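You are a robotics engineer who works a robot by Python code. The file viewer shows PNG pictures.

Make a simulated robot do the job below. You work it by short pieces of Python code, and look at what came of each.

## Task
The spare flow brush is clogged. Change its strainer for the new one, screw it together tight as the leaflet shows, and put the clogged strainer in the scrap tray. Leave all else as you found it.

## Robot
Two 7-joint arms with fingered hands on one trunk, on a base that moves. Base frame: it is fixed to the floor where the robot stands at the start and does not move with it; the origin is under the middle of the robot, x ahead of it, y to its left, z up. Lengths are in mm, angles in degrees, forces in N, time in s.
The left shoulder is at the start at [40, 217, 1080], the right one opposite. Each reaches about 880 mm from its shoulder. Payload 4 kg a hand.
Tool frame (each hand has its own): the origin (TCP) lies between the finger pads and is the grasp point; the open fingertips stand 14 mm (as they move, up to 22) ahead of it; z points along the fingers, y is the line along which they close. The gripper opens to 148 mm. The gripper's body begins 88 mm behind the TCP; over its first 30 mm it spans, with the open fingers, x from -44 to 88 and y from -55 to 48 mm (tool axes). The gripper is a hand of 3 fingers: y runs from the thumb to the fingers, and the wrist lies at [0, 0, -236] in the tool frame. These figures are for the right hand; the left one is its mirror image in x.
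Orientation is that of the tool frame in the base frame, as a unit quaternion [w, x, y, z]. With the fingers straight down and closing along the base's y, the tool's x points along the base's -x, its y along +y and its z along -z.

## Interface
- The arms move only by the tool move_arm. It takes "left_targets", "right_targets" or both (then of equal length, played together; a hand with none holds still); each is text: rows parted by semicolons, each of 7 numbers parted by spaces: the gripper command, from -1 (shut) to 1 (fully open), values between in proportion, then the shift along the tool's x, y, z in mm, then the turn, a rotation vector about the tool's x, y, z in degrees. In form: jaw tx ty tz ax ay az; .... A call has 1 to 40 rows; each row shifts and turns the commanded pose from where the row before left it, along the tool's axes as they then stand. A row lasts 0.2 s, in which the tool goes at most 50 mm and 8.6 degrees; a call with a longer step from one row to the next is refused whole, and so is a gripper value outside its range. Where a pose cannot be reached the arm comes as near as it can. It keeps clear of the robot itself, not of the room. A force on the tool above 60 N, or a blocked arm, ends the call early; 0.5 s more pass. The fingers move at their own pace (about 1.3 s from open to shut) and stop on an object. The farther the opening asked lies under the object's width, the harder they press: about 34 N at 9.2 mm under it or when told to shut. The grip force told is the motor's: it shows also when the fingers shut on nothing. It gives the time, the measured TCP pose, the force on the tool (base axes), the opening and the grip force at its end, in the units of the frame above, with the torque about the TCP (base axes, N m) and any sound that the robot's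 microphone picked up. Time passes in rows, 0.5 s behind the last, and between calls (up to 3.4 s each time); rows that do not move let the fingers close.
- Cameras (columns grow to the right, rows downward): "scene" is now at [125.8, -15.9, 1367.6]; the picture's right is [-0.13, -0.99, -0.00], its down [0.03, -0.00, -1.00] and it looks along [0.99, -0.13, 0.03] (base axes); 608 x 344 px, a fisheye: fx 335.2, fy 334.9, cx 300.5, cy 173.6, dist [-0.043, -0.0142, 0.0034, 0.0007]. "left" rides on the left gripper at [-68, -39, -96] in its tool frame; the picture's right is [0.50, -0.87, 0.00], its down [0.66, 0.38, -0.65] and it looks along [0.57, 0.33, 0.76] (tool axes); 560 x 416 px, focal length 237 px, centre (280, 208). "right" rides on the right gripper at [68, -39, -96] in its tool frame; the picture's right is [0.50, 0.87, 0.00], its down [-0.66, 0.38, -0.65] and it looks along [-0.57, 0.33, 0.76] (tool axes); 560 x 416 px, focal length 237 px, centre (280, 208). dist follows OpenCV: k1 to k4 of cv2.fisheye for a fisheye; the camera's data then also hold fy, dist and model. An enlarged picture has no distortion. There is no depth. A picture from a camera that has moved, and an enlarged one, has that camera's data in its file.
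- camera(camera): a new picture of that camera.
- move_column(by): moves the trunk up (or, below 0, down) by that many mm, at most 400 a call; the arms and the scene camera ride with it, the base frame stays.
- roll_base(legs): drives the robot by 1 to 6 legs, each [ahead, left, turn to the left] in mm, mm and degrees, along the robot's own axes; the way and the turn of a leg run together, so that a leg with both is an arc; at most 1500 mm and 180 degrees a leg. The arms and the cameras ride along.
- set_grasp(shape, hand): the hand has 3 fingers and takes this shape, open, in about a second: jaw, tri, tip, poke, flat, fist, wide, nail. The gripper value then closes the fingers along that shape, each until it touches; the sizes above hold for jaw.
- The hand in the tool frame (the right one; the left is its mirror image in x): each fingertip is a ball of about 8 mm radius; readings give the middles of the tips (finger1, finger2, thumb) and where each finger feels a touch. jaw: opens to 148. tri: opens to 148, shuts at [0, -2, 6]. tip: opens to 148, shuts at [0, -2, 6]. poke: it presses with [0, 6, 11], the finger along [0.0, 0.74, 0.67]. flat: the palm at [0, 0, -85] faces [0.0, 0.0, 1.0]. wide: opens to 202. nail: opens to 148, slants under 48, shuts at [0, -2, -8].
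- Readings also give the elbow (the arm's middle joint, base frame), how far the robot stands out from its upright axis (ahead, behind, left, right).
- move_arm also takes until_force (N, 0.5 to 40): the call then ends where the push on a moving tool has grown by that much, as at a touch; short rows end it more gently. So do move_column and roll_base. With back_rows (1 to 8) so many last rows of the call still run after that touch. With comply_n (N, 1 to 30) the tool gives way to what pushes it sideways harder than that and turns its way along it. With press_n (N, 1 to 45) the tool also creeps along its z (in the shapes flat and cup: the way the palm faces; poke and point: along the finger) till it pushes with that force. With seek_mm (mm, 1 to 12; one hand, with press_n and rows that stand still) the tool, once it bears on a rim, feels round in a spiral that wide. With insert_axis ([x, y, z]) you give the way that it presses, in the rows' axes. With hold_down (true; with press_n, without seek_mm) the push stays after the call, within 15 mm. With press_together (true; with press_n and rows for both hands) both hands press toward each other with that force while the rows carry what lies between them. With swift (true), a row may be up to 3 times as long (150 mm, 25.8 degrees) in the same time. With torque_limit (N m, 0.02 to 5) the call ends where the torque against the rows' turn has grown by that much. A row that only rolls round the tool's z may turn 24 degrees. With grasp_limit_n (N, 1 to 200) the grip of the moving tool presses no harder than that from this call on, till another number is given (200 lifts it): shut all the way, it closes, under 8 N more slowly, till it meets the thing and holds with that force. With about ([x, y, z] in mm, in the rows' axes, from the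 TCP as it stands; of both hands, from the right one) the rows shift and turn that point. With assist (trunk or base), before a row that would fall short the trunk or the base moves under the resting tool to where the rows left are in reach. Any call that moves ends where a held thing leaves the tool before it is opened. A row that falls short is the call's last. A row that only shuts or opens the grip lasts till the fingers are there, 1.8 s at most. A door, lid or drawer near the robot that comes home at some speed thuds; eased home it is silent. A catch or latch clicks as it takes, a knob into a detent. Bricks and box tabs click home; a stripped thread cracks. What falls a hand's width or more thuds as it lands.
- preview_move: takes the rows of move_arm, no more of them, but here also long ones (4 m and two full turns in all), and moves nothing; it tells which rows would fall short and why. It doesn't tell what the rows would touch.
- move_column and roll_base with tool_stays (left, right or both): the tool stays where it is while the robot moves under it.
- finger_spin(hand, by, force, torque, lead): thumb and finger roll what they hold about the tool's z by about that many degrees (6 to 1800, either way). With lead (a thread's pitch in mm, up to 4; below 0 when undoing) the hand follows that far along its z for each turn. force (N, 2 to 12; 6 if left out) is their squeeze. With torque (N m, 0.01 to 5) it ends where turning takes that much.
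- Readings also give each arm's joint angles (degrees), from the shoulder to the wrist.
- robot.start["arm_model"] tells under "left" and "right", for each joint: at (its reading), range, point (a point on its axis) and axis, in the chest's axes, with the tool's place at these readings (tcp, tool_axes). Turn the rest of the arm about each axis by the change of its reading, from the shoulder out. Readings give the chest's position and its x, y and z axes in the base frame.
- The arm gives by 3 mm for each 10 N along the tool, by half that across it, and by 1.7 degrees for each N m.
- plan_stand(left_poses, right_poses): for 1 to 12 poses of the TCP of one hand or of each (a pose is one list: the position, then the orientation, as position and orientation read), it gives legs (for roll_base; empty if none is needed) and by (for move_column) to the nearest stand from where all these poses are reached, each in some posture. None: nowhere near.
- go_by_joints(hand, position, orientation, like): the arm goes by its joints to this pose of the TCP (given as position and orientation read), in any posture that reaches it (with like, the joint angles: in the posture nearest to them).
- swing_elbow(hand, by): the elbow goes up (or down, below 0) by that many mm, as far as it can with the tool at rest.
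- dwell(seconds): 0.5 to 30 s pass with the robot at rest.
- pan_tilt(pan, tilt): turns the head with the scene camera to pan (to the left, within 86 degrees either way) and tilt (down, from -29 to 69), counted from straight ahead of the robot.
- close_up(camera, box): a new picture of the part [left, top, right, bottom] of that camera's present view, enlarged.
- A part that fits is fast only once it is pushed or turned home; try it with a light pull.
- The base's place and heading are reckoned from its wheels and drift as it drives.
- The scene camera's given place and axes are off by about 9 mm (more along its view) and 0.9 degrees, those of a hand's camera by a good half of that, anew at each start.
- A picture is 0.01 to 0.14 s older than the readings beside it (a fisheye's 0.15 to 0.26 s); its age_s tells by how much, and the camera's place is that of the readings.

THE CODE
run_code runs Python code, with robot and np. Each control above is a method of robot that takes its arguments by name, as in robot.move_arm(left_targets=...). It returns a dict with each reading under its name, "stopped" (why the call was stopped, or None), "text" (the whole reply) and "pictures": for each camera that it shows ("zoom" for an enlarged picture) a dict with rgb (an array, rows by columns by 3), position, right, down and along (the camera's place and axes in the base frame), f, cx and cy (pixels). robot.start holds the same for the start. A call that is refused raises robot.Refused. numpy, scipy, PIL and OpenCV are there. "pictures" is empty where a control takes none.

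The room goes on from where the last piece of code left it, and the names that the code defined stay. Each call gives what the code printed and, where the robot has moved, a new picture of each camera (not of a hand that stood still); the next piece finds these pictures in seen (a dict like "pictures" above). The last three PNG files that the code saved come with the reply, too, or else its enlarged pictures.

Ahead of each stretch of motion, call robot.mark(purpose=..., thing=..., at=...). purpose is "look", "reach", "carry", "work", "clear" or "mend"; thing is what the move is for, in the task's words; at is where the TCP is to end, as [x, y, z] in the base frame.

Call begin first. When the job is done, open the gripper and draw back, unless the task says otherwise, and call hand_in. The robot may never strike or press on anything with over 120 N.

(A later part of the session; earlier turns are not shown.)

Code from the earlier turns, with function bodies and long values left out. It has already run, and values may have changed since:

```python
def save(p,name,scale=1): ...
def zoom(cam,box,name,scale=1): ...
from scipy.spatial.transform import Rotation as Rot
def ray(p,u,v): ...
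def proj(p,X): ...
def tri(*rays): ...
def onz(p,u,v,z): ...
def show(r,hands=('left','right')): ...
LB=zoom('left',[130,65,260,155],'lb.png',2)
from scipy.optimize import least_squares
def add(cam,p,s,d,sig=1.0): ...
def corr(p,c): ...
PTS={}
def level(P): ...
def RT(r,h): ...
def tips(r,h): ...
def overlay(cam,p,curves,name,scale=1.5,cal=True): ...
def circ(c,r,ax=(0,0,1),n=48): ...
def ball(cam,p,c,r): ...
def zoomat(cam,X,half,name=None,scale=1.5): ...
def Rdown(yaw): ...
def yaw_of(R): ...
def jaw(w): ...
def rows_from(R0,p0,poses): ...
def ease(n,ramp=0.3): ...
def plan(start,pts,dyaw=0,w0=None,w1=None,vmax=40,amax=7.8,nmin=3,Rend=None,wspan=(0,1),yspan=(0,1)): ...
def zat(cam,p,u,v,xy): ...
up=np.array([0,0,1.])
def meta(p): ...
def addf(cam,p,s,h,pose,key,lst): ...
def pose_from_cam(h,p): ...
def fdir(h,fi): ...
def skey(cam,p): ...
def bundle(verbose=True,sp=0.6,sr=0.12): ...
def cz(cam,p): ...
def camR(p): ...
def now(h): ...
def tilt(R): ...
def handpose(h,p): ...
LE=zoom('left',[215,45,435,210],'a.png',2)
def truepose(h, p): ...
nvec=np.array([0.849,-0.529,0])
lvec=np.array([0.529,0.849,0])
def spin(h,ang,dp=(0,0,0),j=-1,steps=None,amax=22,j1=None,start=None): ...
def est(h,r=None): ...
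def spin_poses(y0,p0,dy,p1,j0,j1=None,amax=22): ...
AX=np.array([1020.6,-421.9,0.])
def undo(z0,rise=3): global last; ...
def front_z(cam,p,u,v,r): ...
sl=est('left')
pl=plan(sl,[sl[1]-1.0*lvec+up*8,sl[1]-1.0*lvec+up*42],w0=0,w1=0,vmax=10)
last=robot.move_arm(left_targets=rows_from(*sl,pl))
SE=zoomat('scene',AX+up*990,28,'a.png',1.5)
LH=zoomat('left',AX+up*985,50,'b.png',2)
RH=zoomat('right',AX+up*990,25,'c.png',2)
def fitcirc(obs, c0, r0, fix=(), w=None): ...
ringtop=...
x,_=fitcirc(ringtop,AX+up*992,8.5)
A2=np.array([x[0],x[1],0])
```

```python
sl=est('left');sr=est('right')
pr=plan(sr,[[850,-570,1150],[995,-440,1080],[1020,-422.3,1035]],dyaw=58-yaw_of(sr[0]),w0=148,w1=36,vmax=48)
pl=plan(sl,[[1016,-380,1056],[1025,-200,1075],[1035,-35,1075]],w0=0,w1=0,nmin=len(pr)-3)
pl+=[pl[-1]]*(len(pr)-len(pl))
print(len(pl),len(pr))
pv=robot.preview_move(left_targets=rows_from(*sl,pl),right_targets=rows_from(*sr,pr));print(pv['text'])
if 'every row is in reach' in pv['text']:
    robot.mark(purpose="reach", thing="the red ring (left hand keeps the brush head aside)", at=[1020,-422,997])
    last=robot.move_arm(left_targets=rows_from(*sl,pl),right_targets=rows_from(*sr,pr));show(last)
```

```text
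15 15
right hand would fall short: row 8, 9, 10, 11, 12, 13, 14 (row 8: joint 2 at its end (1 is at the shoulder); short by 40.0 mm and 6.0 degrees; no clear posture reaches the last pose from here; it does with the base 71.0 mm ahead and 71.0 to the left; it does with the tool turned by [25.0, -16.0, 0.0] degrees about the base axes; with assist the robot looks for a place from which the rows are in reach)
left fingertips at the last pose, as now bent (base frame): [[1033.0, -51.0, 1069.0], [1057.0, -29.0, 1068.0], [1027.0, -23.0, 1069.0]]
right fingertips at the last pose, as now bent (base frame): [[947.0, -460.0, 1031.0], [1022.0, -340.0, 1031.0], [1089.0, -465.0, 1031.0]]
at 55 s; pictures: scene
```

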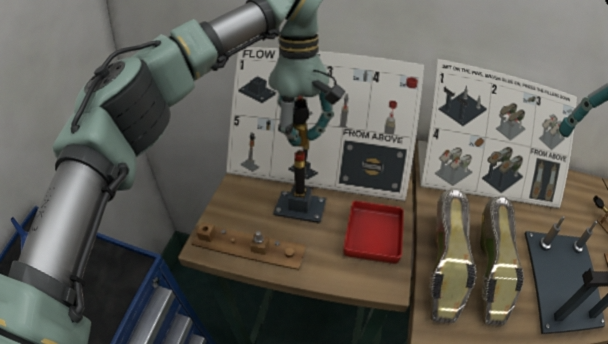

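```python
def quat(R):
    q=Rot.from_matrix(R).as_quat();return [float(q[3]),float(q[0]),float(q[1]),float(q[2])]
def P7(p,yaw): return [float(a) for a in p]+quat(Rdown(yaw))
TR=onz(cz('scene',seen['scene']),373,233,853);print('tray centre',TR,TR@nvec,TR@lvec)
print([np.round([a@nvec,a@lvec]) for a in [onz(cz('scene',seen['scene']),u,v,872) for u,v in ((351,203),(403,209),(401,260),(343,250))]])
for nm,ps in (('barrel',[AX+up*997,AX+up*1045]),('peg',[PTS['peg']+up*7]),('new',[PTS['new'],PTS['new']+up*60]),('tray',[TR+up*45])):
    for h in ('right','left'):
        r=robot.plan_stand(**{h+'_poses':[P7(p,58 if h=='right' else -134) for p in ps]});print(nm,h,r['text'].replace('\n',' | '))
print(robot.plan_stand(right_poses=[P7(p,58) for p in [AX+up*997,AX+up*1045,PTS['peg']+up*7,PTS['new']]],left_poses=[P7(AX+up*995,-134),P7(AX+up*1045,-134)])['text'])
```

```text
tray centre [ 905.88 -536.28  853.  ] 1052.7831151574853 23.905095852547646
[array([1108.,   78.]), array([1113.,  -32.]), array([983., -33.]), array([985.,  76.])]
barrel right legs: [[75.0, 0.0, 0.0], [0.0, 0.0, 15.0]] | by: 0.0
barrel left legs: [[75.0, 0.0, 0.0], [0.0, 0.0, -15.0]] | by: 0.0
peg right legs: [[75.0, 75.0, 0.0]] | by: 0.0
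peg left legs: [] | by: 0.0
new right legs: [[0.0, 75.0, 0.0]] | by: 0.0
new left legs: [] | by: 0.0
tray right legs: [] | by: 0.0
tray left legs: [[75.0, 0.0, 0.0], [0.0, 0.0, -15.0]] | by: 0.0
legs: [[75.0, 75.0, 0.0]]
by: 0.0
at 55 s; pictures: scene
```

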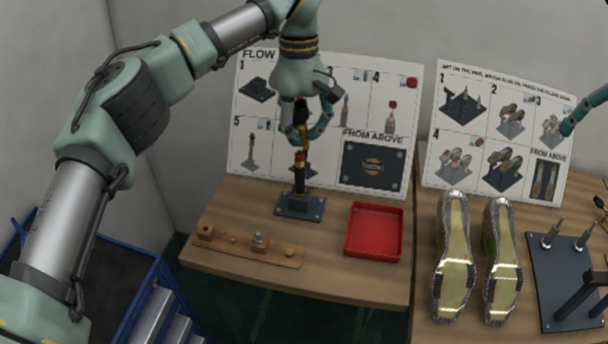

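```python
def NL(n,l,z): return np.linalg.solve(np.array([nvec,lvec,up]),[n,l,z])
sl=est('left')
def pv(seq):
    ps=[(Rdown(y),np.array(p),-1) for p,y in seq]
    return robot.preview_move(left_targets=rows_from(*sl,ps))['text'].split('\n')[0]
y=-134
print(pv([(PTS['PEG']*[1,1,0]+up*1030,y),(PTS['PEG']+up*14,y),(PTS['PEG']*[1,1,0]+up*980,y),(AX+up*1040,-60),(AX+up*996,-60),(AX+up*1040,-60),(PTS['peg']+up*100,-60),(PTS['peg']+up*7,-60),(PTS['peg']+up*150,-60),(AX+up*1050,-60),(NL(1040,30,1000),-60),(NL(1040,30,895),-60)]))
# size of the big peg, from the close left-camera view
print(fitcirc([('left',LE,2,[(1003,249),(1054,285),(985,349),(953,305),(1040,320),(970,268)])],PTS['PEG'],9,fix=(2,)))
print(fitcirc([('left',LB,2,[(876,345),(960,350),(915,305),(922,391)])],PTS['PEG'],9,fix=(2,)))
print(fitcirc([('left',LB,2,[(433,506),(468,510),(449,489),(453,526)])],PTS['peg'],4,fix=(2,)))
print('ring bore',fitcirc([('left',LH,2,[(464,487),(550,402),(634,487),(490,425)])],AX+up*994.5,5,fix=(2,)))
print('thread',fitcirc([('left',LH,2,[(560,253),(460,283),(660,292)])],AX+up*983,9,fix=(2,)))
```

```text
left hand would fall short: row 2, 4, 5, 6, 7, 8, 9, 10, 11, 12 (row 2: joint 5, 7 at its end (1 is at the shoulder); short by 20.0 mm and 1.0 degrees; another posture of the arm reaches the last pose; with assist the robot looks for a place from which the rows are in reach)
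(array([ 909.98, -364.75,  863.68,    8.94]), np.float64(0.34))
(array([ 909.65, -364.64,  863.68,    8.73]), np.float64(0.08))
(array([ 969.4 , -268.93,  863.39,    3.97]), np.float64(0.19))
ring bore (array([1019.86, -422.64,  994.5 ,    5.31]), np.float64(0.09))
thread (array([1020.03, -422.35,  983.  ,    9.78]), np.float64(0.0))
at 55 s; pictures: scene
```

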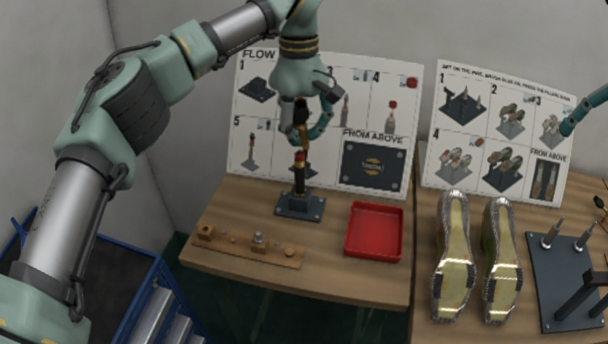

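```python
print(pv([(PTS['PEG']*[1,1,0]+up*1000,150),(PTS['PEG']*[1,1,0]+up*930,95),(PTS['PEG']+up*14,95),(PTS['PEG']*[1,1,0]+up*980,95),(AX+up*1040,80),(AX+up*996,80),(AX+up*1040,80),(PTS['peg']+up*100,58),(PTS['peg']+up*7,58),(PTS['peg']+up*150,58),(AX+up*1050,80),(NL(1040,30,1000),80),(NL(1040,30,895),80),(NL(1040,30,1000),80),(PTS['new']+up*110,30),(PTS['new'],30),(PTS['new']+up*110,30),(AX+up*1050,80)]))
```

```text
every row is in reach
at 55 s; pictures: scene
```

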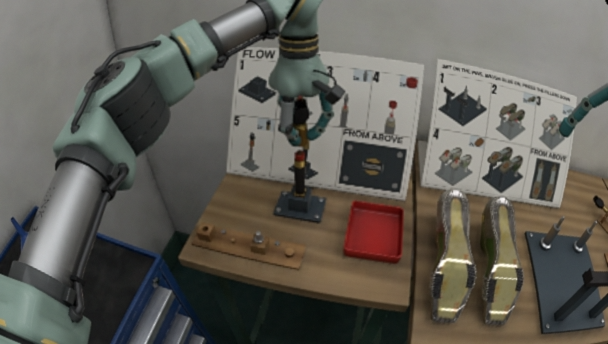

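```python
R,t=handpose('left',LH)
x,e=fitcirc([('left',LH,2,[(340,572),(412,517),(528,498),(622,512),(680,541),(728,588)])],[t[0],t[1],1020.8],13.4,fix=(2,));print(x,e)
HOFF=R.T@(x[:3]-t);print('sleeve bottom in tool',HOFF)
sl=est('left')
goal=PTS['PEG']+up*12-Rdown(95)@HOFF;print(goal)
pl=plan(sl,[[975,-402,1035],[920,-370,975],[goal[0],goal[1],930],goal],dyaw=95-360-yaw_of(sl[0]),w0=0,w1=0,yspan=(0,0.9),amax=8.3)
print(len(pl))
robot.mark(purpose="carry", thing="the brush head, to the large peg", at=[float(goal[0]),float(goal[1]),879])
last=robot.move_arm(left_targets=rows_from(*sl,pl));show(last,['left'])
```

```text
[1018.28 -423.69 1020.8    12.79] 0.14
sleeve bottom in tool [-0.8   0.75 21.52]
[ 910.56 -365.5   897.2 ]
22
t 59.9 stopped None
left pos [ 913.1 -364.9  897.2] q [-0.002, 0.737, -0.676, 0.002] F [-0.6, -0.4, 0.0] T [-0.01, -0.02, -0.02] w 20.6 g 15.0
   j [90.1, 20.5, -93.1, 99.0, -124.0, 105.0, 70.0] elbow [917.3, -84.9, 1149.5] tips [[-16.9, 10.2, 5.5], [15.7, 10.3, 6.0], [0.3, -15.7, 4.9]]
   left_touch: [[-11.7, 8.8, 4.7], [12.3, 7.9, 5.6], [1.9, -9.6, 5.2]]
   left joints allow a turn about the tool's z of: [250.0, -130.0]
   robot x, y, heading: [441.9, -248.6, -19.7]
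   chest position: [444.2, -251.2, 1151.6]
at 60 s; pictures: scene, left
```

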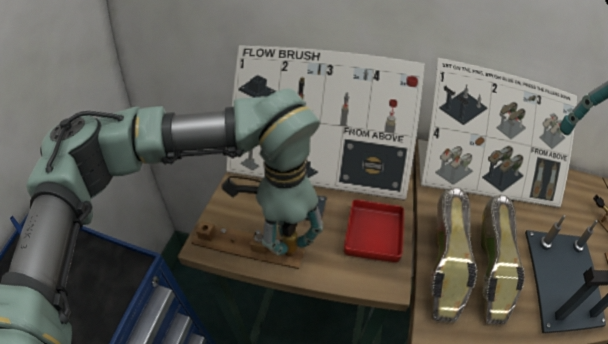

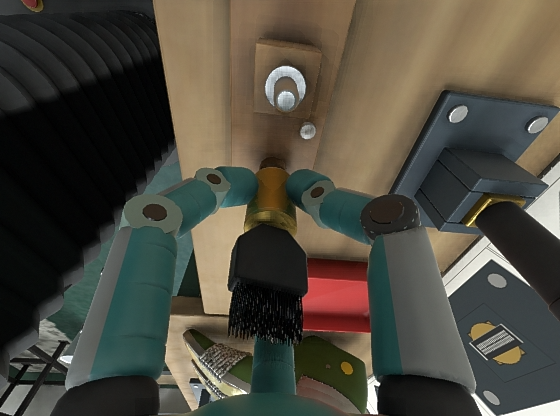

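```python
R,t=est('left');print(t,yaw_of(R),tilt(R))
SE=zoomat('scene',PTS['PEG']+up*20,28,'a.png',1.5)
LH=zoomat('left',PTS['PEG']+up*10,60,'b.png',2)
RH=zoomat('right',PTS['PEG']+up*20,35,'c.png',2)
```

```text
[ 912.4  -365.23  897.99] 95.04133516427686 [ 0.3  -0.04]
at 60 s; pictures: a.png, b.png, c.png
```

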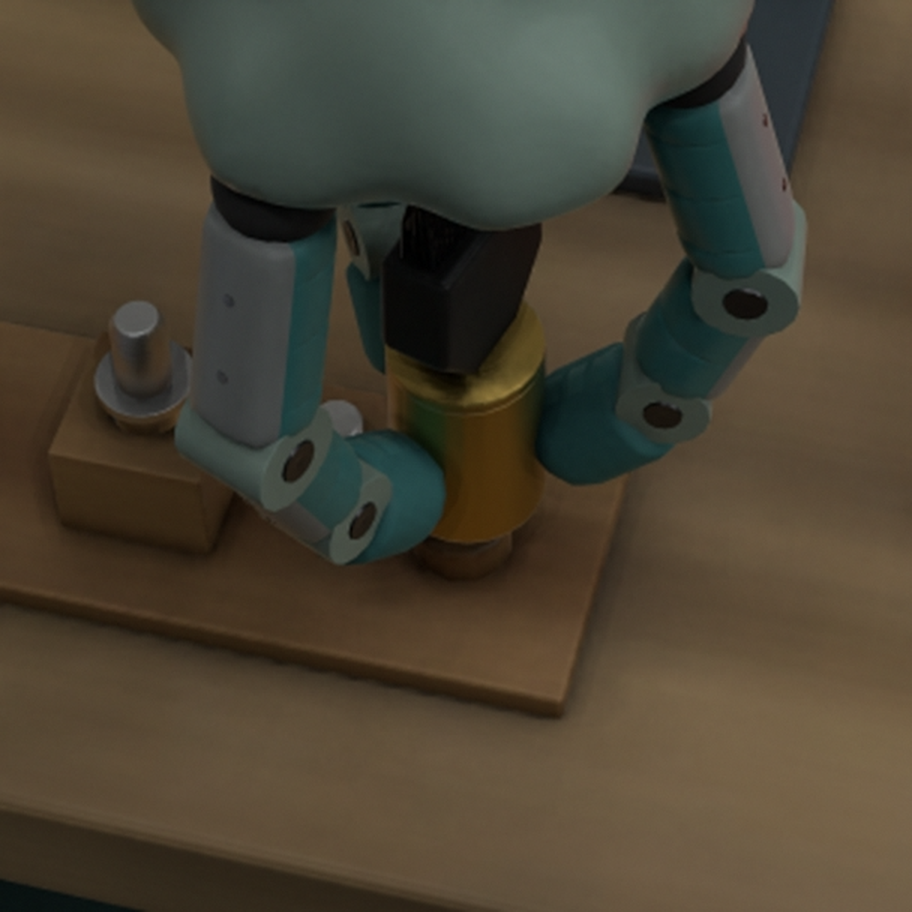

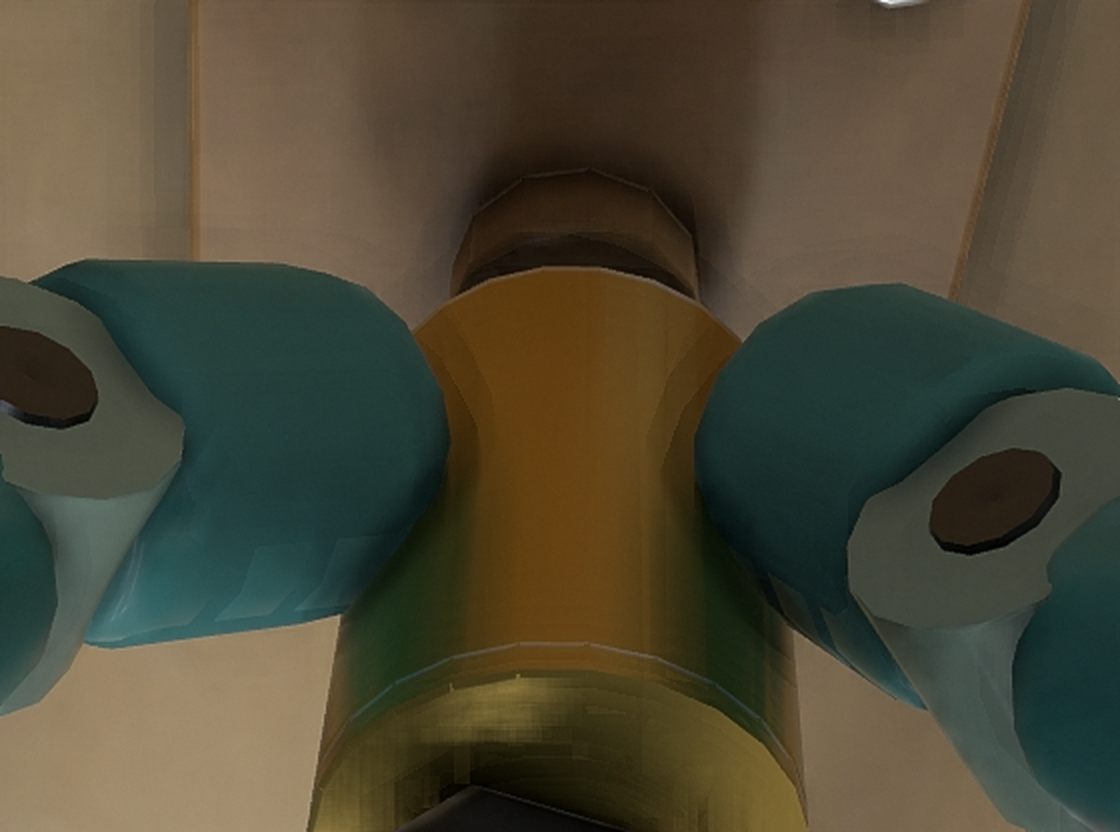

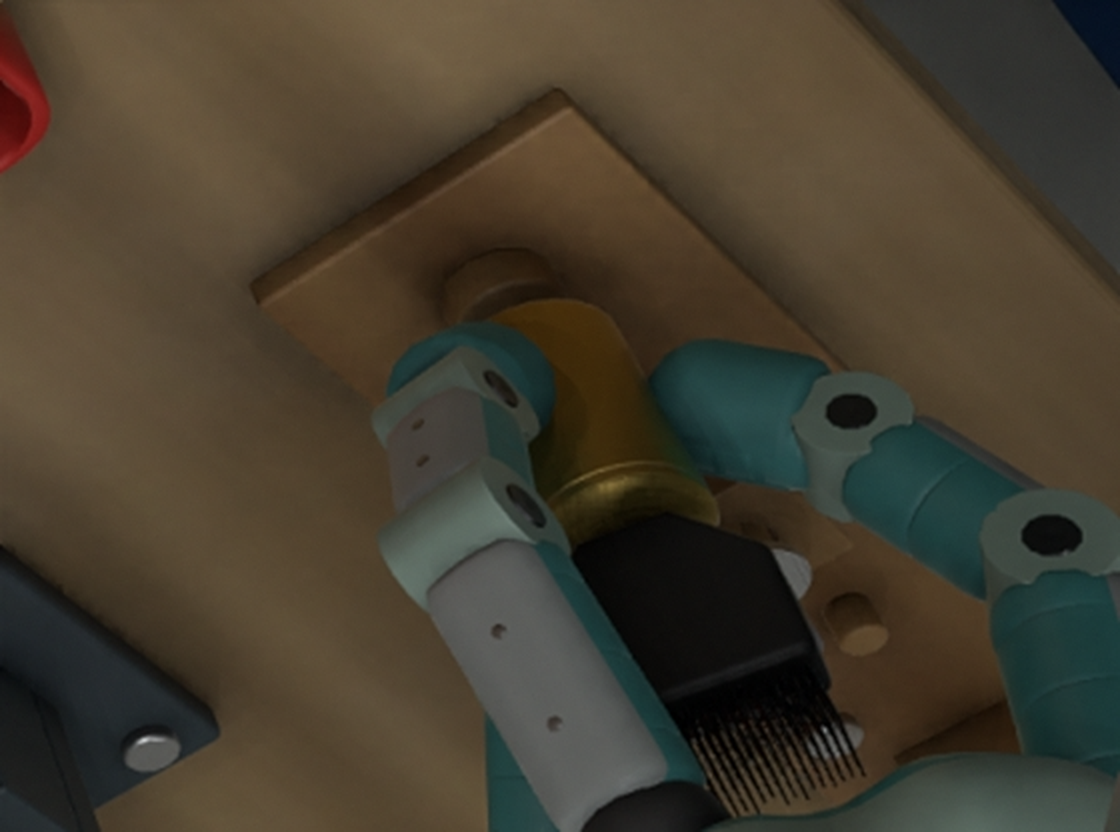

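```python
LI=zoom('left',[225,35,375,150],'a.png',2)
LJ=zoom('left',[410,70,560,185],'b.png',2)
for p,s in ((LI,2),(LJ,2)):
    print({n:np.round(proj(cz('left',p),X)*s).tolist() for n,X in PTS.items()})
```

```text
{'PEG': [350.0, 1008.0], 'bL': [1152.0, -1975.0], 'bR': [604.0, 696.0], 'hole': [1207.0, -5871.0], 'new': [447.0, 470.0], 'peg': [587.0, -999.0], 'sBL': [2268.0, 653.0], 'sBR': [1672.0, 1362.0], 'sFL': [1692.0, 574.0], 'sFR': [1241.0, 1323.0]}
{'PEG': [-971.0, 755.0], 'bL': [-169.0, -2228.0], 'bR': [-717.0, 443.0], 'hole': [-115.0, -6124.0], 'new': [-874.0, 217.0], 'peg': [-734.0, -1253.0], 'sBL': [947.0, 400.0], 'sBR': [351.0, 1109.0], 'sFL': [371.0, 321.0], 'sFR': [-80.0, 1070.0]}
at 60 s; pictures: a.png, b.png
```

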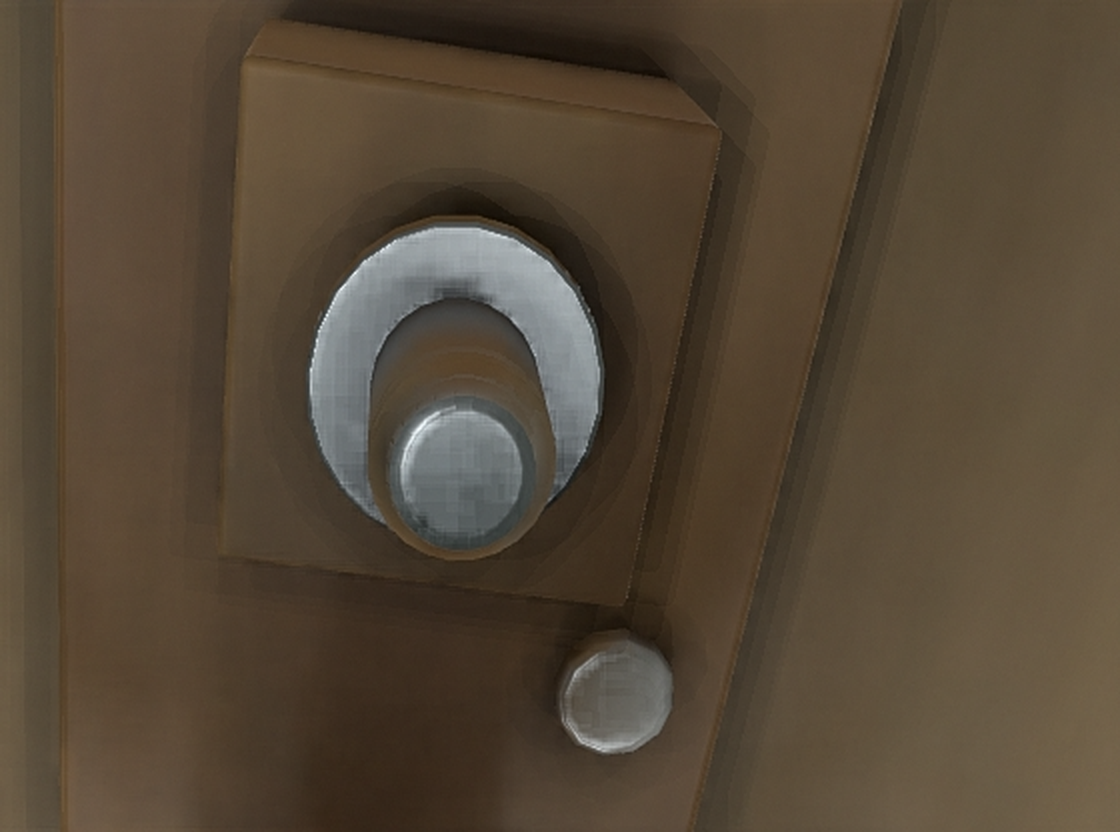

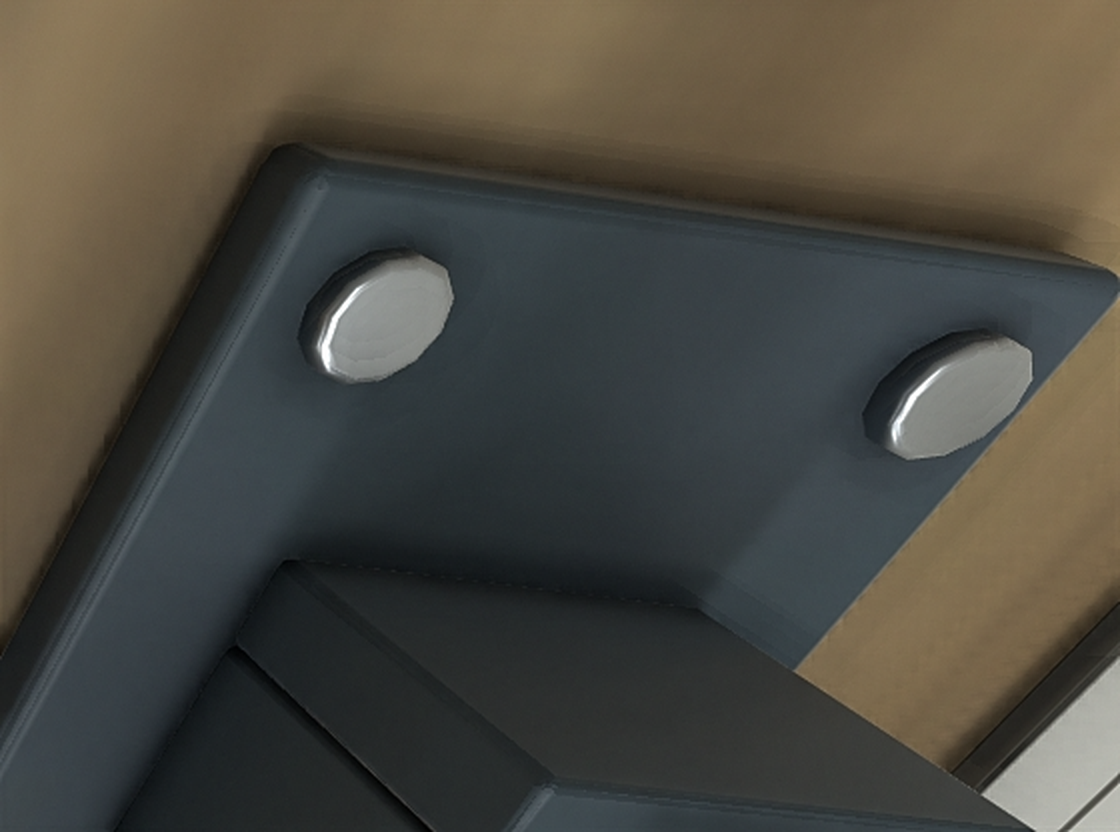

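```python
add('left',LI,2,{'new':(461,471),'bR':(615,696)})
add('left',LJ,2,{'sFL':(385,319),'sBL':(958,399)})
det=bundle(sp=0.7,sr=0.08)
Bc=np.mean([PTS[n] for n in ('sBL','sBR','sFL','sFR')],0);print('stand centre',Bc)
R,t=truepose('left',LH);print('true hand',t)
slv=[('left',LH,2,[(416,328),(470,290),(570,266),(660,281),(740,342)])]
x,e=fitcirc(slv,[t[0],t[1],t[2]-21.5],12.9,fix=(2,));print('sleeve',x,e)
g,e=fitcirc([('left',LH,2,[(476,210),(525,175),(590,168),(651,190),(692,236)])],PTS['PEG']-up*7,8.9,fix=(2,));print('peg foot',g,e)
overlay('scene',SE,[circ(x[:3],13.2),circ(PTS['PEG']-up*7,8.9)],'a.png')
overlay('right',RH,[circ(x[:3],13.2),circ(PTS['PEG']-up*7,8.9)],'c.png',2)
```

```text
scene [-14.75  -1.93   0.49  -0.84   0.25   0.79] +- [1.43 2.62 2.32 0.17 0.14 0.13]
left [ 2.52 -3.65 -3.67  0.29  0.27 -0.06] +- [0.53 1.79 2.13 0.13 0.14 0.11]
right [ 0.18  0.11 -1.28 -0.06  0.05  0.35] +- [0.55 1.79 2.13 0.13 0.12 0.14]
PEG [ 910.11 -364.83  863.85] +- [0.53 0.58 2.89]
bL [ 999.84 -254.85  858.47] +- [0.7  0.73 2.88]
bR [ 940.72 -349.63  858.47] +- [0.5  0.52 2.88]
hole [ 999.95 -220.63  877.9 ] +- [0.74 0.81 2.93]
new [ 940.24 -316.4   901.82] +- [0.52 0.57 2.84]
peg [ 969.63 -269.02  863.55] +- [0.67 0.71 2.93]
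sBL [1063.14 -401.37  860.87] +- [0.67 0.55 2.88]
sBR [1021.02 -469.04  860.88] +- [0.59 0.53 2.88]
sFL [1021.   -374.93  860.88] +- [0.59 0.52 2.88]
sFR [ 978.61 -442.56  860.88] +- [0.51 0.49 2.88]
left [ 0.09 -0.11  0.11  0.01  0.02 -0.02]
left [-0.24 -0.07 -0.02 -0.   -0.01  0.01]
left [-0.01  0.67 -0.01 -0.02  0.01 -0.01]
left [-0.23 -0.32  0.17  0.02 -0.02 -0.  ]
right [ 0.05  0.08  0.05 -0.01  0.01  0.  ]
scene [ 0.05 -0.07 -0.   -0.01  0.03  0.02]
scene [-0.25  0.05  0.   -0.01 -0.03 -0.  ]
148d [ 78.13 -14.92] +- [0.56 2.75]
148m [ 66.39 -46.9 ] +- [0.59 2.73]
75d [ 58.06 -11.04] +- [0.51 2.79]
75m [ 63.   -44.83] +- [0.58 2.75]
T148d [ 78.75 -15.17] +- [0.5  2.76]
T75d [ 51.74 -14.82] +- [0.49 2.78]
d [8.55] +- [0.41]
m [9.41] +- [0.49]
chi2 24.7 dof 97
stand centre [1020.94 -421.98  860.88]
true hand [ 911.73 -365.28  898.48]
sleeve [ 910.58 -364.52  876.98   12.83] 0.1
peg foot [ 910.25 -364.64  856.85    8.97] 0.05
at 60 s; pictures: a.png, c.png
```

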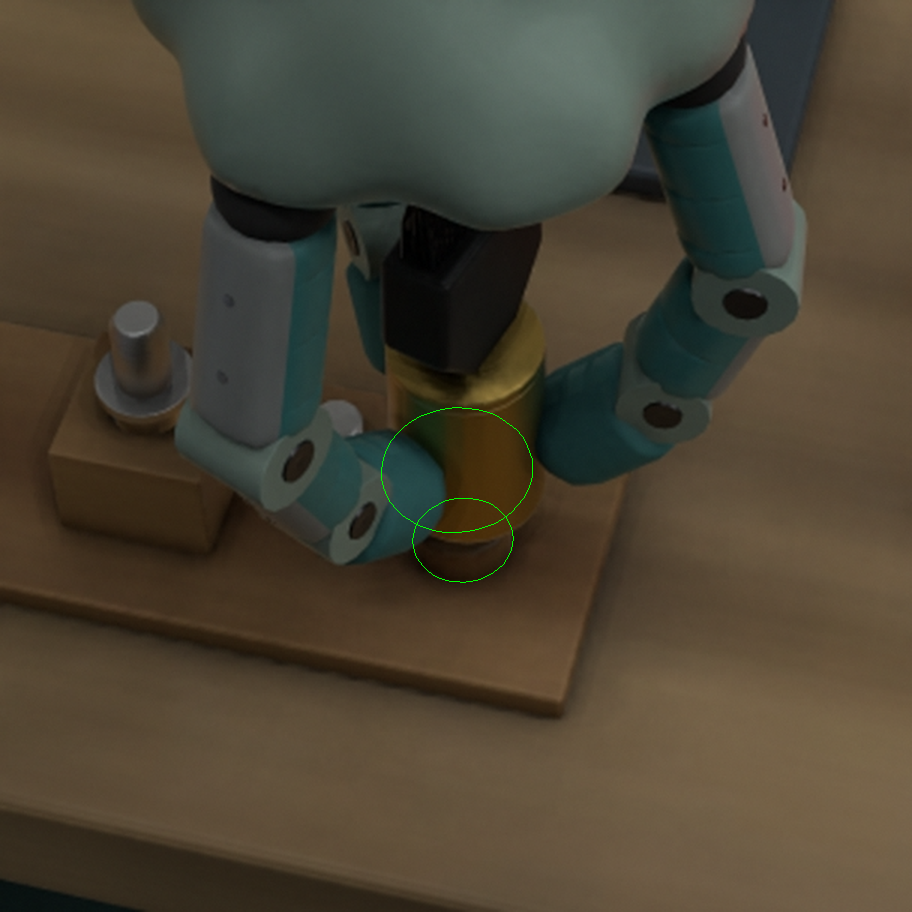

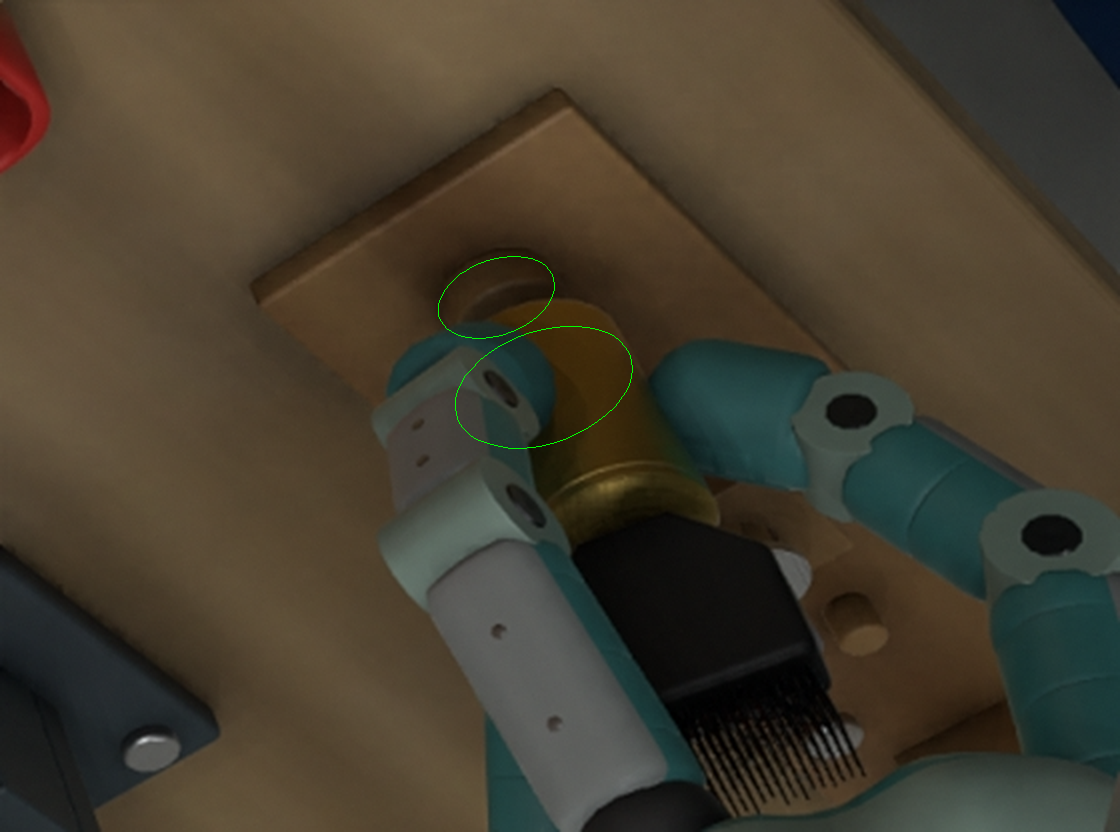

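```python
def reg(cam,p,s,d):
    q=cz(cam,p);e=np.array([np.array(uv)/s-proj(q,PTS[n]) for n,uv in d.items()]);m=e.mean(0);print(cam,'shift px',np.round(e*s,1).tolist())
    p2=dict(p);p2['cx']=p['cx']+m[0];p2['cy']=p['cy']+m[1];return p2
SE2=reg('scene',SE,1.5,{'new':(136,319)})
RH2=reg('right',RH,2,{'sFR':(153,750),'peg':(866,638)})
obs=slv+[('scene',SE2,1.5,[(445,541),(470,544),(510,534),(535,510)]),('right',RH2,2,[(500,313),(530,302),(560,298),(595,305),(615,322)])]
x,e=fitcirc(obs,x[:3],13);print(x,e,'offset n,l',(x[:3]-PTS['PEG'])@nvec,(x[:3]-PTS['PEG'])@lvec)
x2,e=fitcirc(obs,x[:3],13.3,fix=(3,));print(x2,e)
overlay('scene',SE2,[circ(x[:3],x[3]),circ(PTS['PEG']-up*7,8.9)],'a.png')
overlay('right',RH2,[circ(x[:3],x[3]),circ(PTS['PEG']-up*7,8.9)],'c.png',2)
```

```text
scene shift px [[0.7, -1.8]]
right shift px [[271.7, 196.8], [1.8, -7.1]]
[ 906.36 -376.01  850.27   10.72] 5.26 offset n,l 2.731351978131844 -11.479963688494784
[ 905.39 -377.9   853.44   13.3 ] 6.52
at 60 s; pictures: a.png, c.png
```

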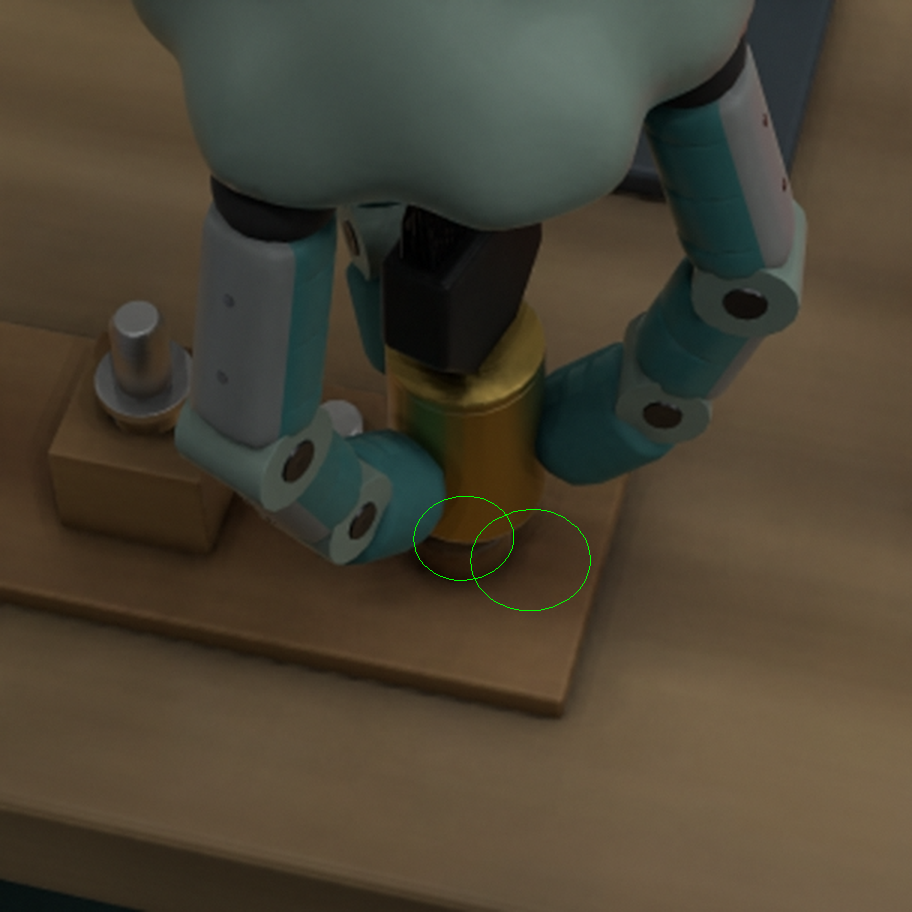

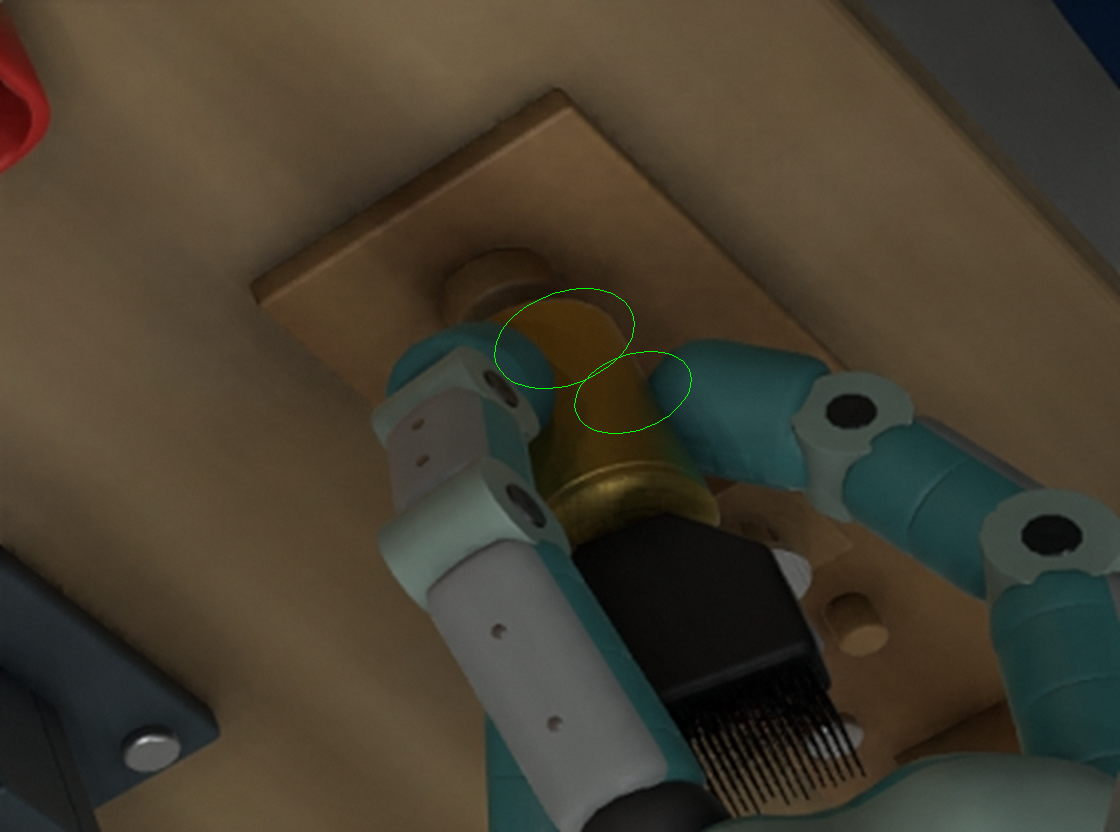

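```python
RH2=reg('right',RH,2,{'sFL':(153,750),'peg':(866,638)})
obs=slv+[('scene',SE2,1.5,[(445,541),(470,544),(510,534),(535,510)]),('right',RH2,2,[(500,313),(530,302),(560,298),(595,305),(615,322)])]
x,e=fitcirc(obs,[910,-365,875],13);print(x,e,'offset n,l',(x[:3]-PTS['PEG'])@nvec,(x[:3]-PTS['PEG'])@lvec)
print('in tool',R.T@(x[:3]-t))
overlay('scene',SE2,[circ(x[:3],x[3]),circ(PTS['PEG']-up*7,8.9)],'a.png')
overlay('right',RH2,[circ(x[:3],x[3]),circ(PTS['PEG']-up*7,8.9)],'c.png',2)
```

```text
right shift px [[-1.2, -10.2], [1.8, -7.1]]
[ 909.42 -366.24  874.45   13.36] 0.24 offset n,l 0.1566951482829666 -1.564271392476909
in tool [ 0.71  2.5  24.02]
at 60 s; pictures: a.png, c.png
```

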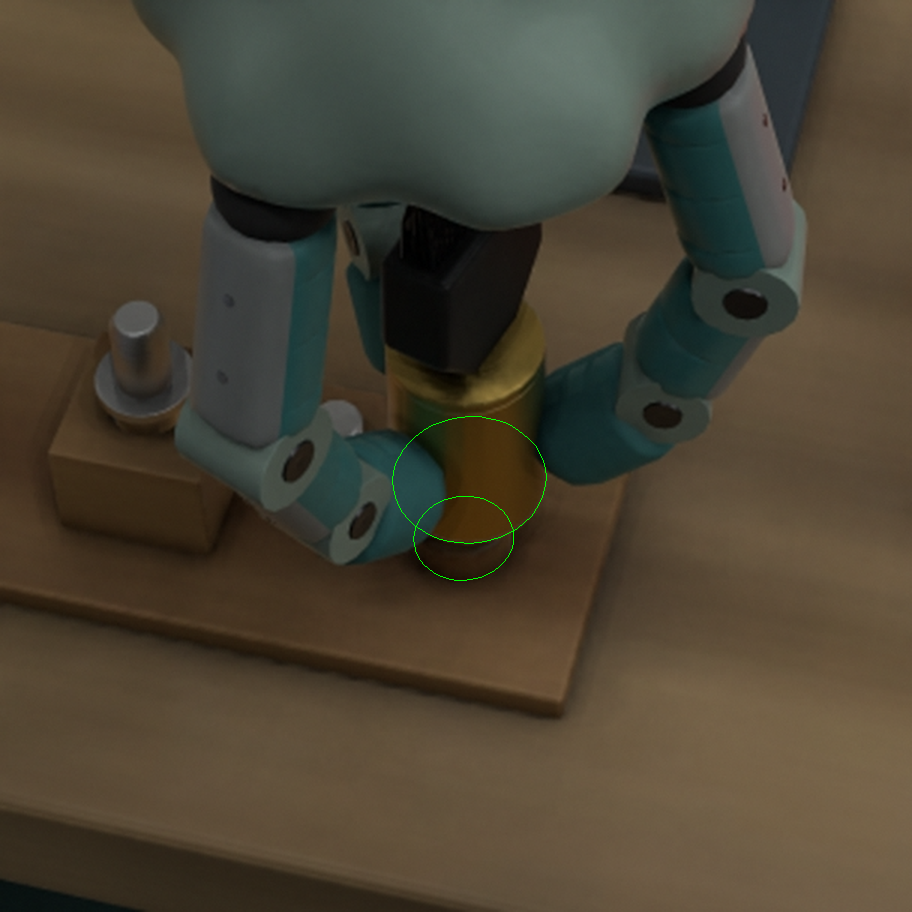

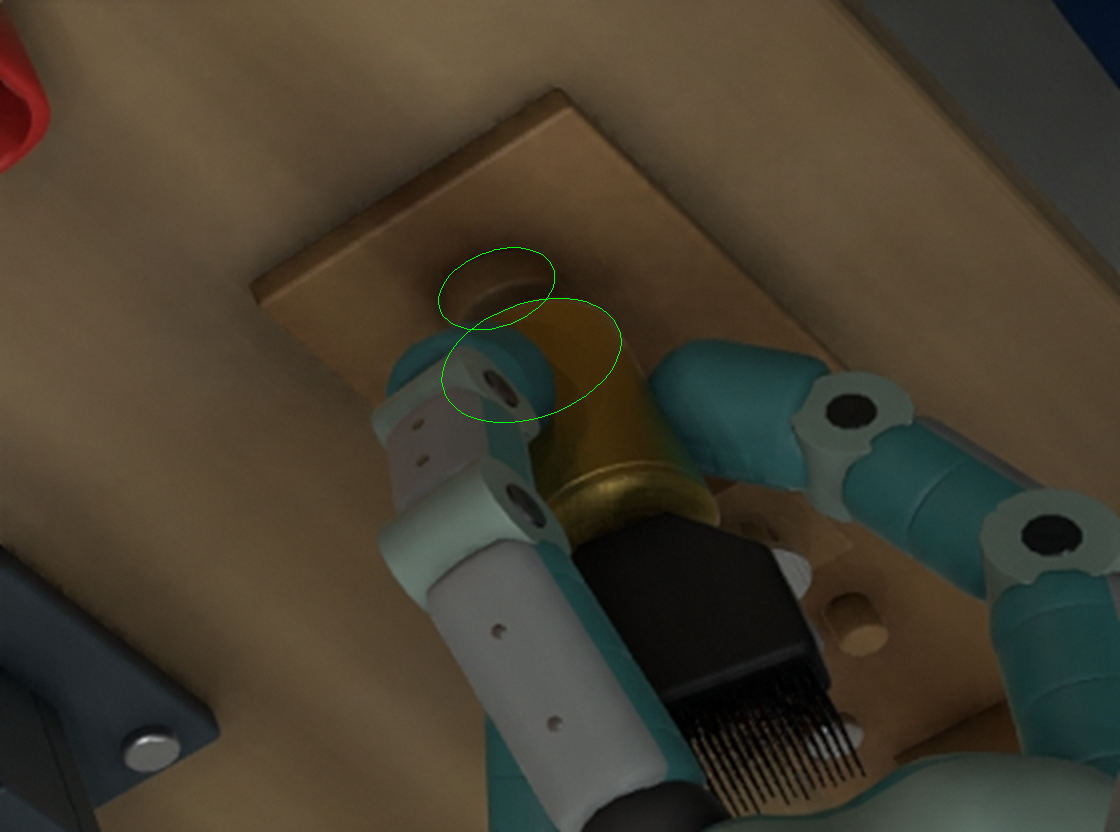

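```python
def rel(h,ds,j=-1,R=None):
    R=est(h)[0] if R is None else R
    js=j if isinstance(j,(list,tuple)) else [j]*len(ds)
    return '; '.join('%.4f %.3f %.3f %.3f 0 0 0'%(a,*(R.T@np.array(d,float))) for a,d in zip(js,ds))
t0=est('left')[1]
last=robot.move_arm(left_targets=rel('left',[1.5*lvec-0.15*nvec-up*3,-up*4,-up*4,-up*3,-up*2.5,-up*2,-up*1.5]),until_force=3);show(last,['left'])
print(est('left')[1]-t0)
```

```text
t 62.1 stopped stopped in row 7 (left hand): the force on the tool changed by as much as was asked; the commanded pose now lies on the row's line, as far along as the tool got
left pos [ 912.3 -361.6  878.6] q [-0.001, 0.737, -0.676, 0.001] F [-0.2, -0.4, 1.9] T [-0.02, 0.02, -0.02] w 21.0 g 15.4
   j [88.1, 20.7, -93.8, 98.8, -125.2, 103.4, 70.5] elbow [916.5, -77.7, 1140.0] tips [[-16.9, 10.2, 5.5], [16.1, 9.6, 5.2], [-0.2, -16.0, 5.8]]
   left_touch: [[-10.6, 8.9, 4.4], [11.4, 8.0, 5.4], [0.5, -11.9, 5.1]]
   left joints allow a turn about the tool's z of: [250.0, -130.0]
   robot x, y, heading: [441.9, -248.6, -19.7]
   chest position: [444.0, -251.1, 1151.6]
   stopped in row 7 (left hand): the force on the tool changed by as much as was asked; the commanded pose now lies on the row's line, as far along as the tool got
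[ -0.14   2.81 -19.02]
at 62 s; pictures: scene, left
```

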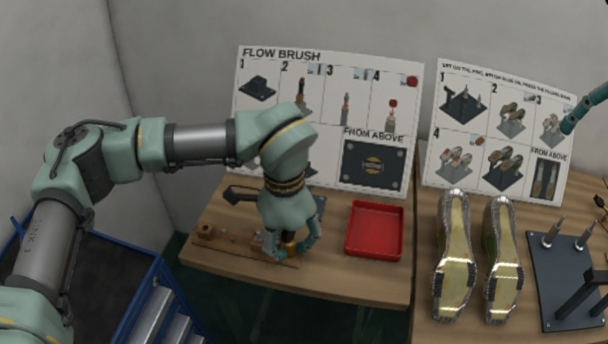

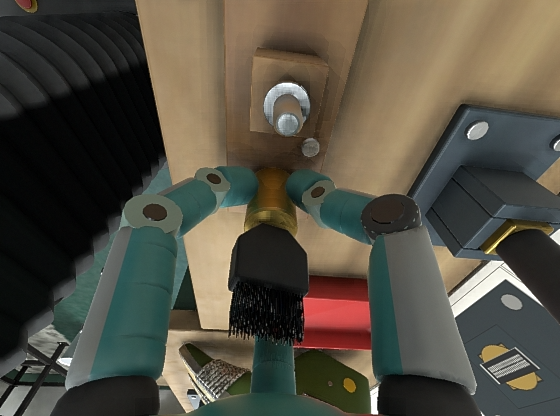

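```python
SE=zoomat('scene',PTS['PEG']+up*20,28,'a.png',1.5)
RH=zoomat('right',PTS['PEG']+up*20,35,'x.png',2)
RH2=reg('right',RH,2,{'sFL':(153,750)})
overlay('scene',SE,[circ(PTS['PEG']-up*7,13.4)],'a.png')
overlay('right',RH2,[circ(PTS['PEG']-up*7,13.4)],'c.png',2)
```

```text
right shift px [[-1.7, -10.0]]
at 62 s; pictures: x.png, a.png, c.png
```

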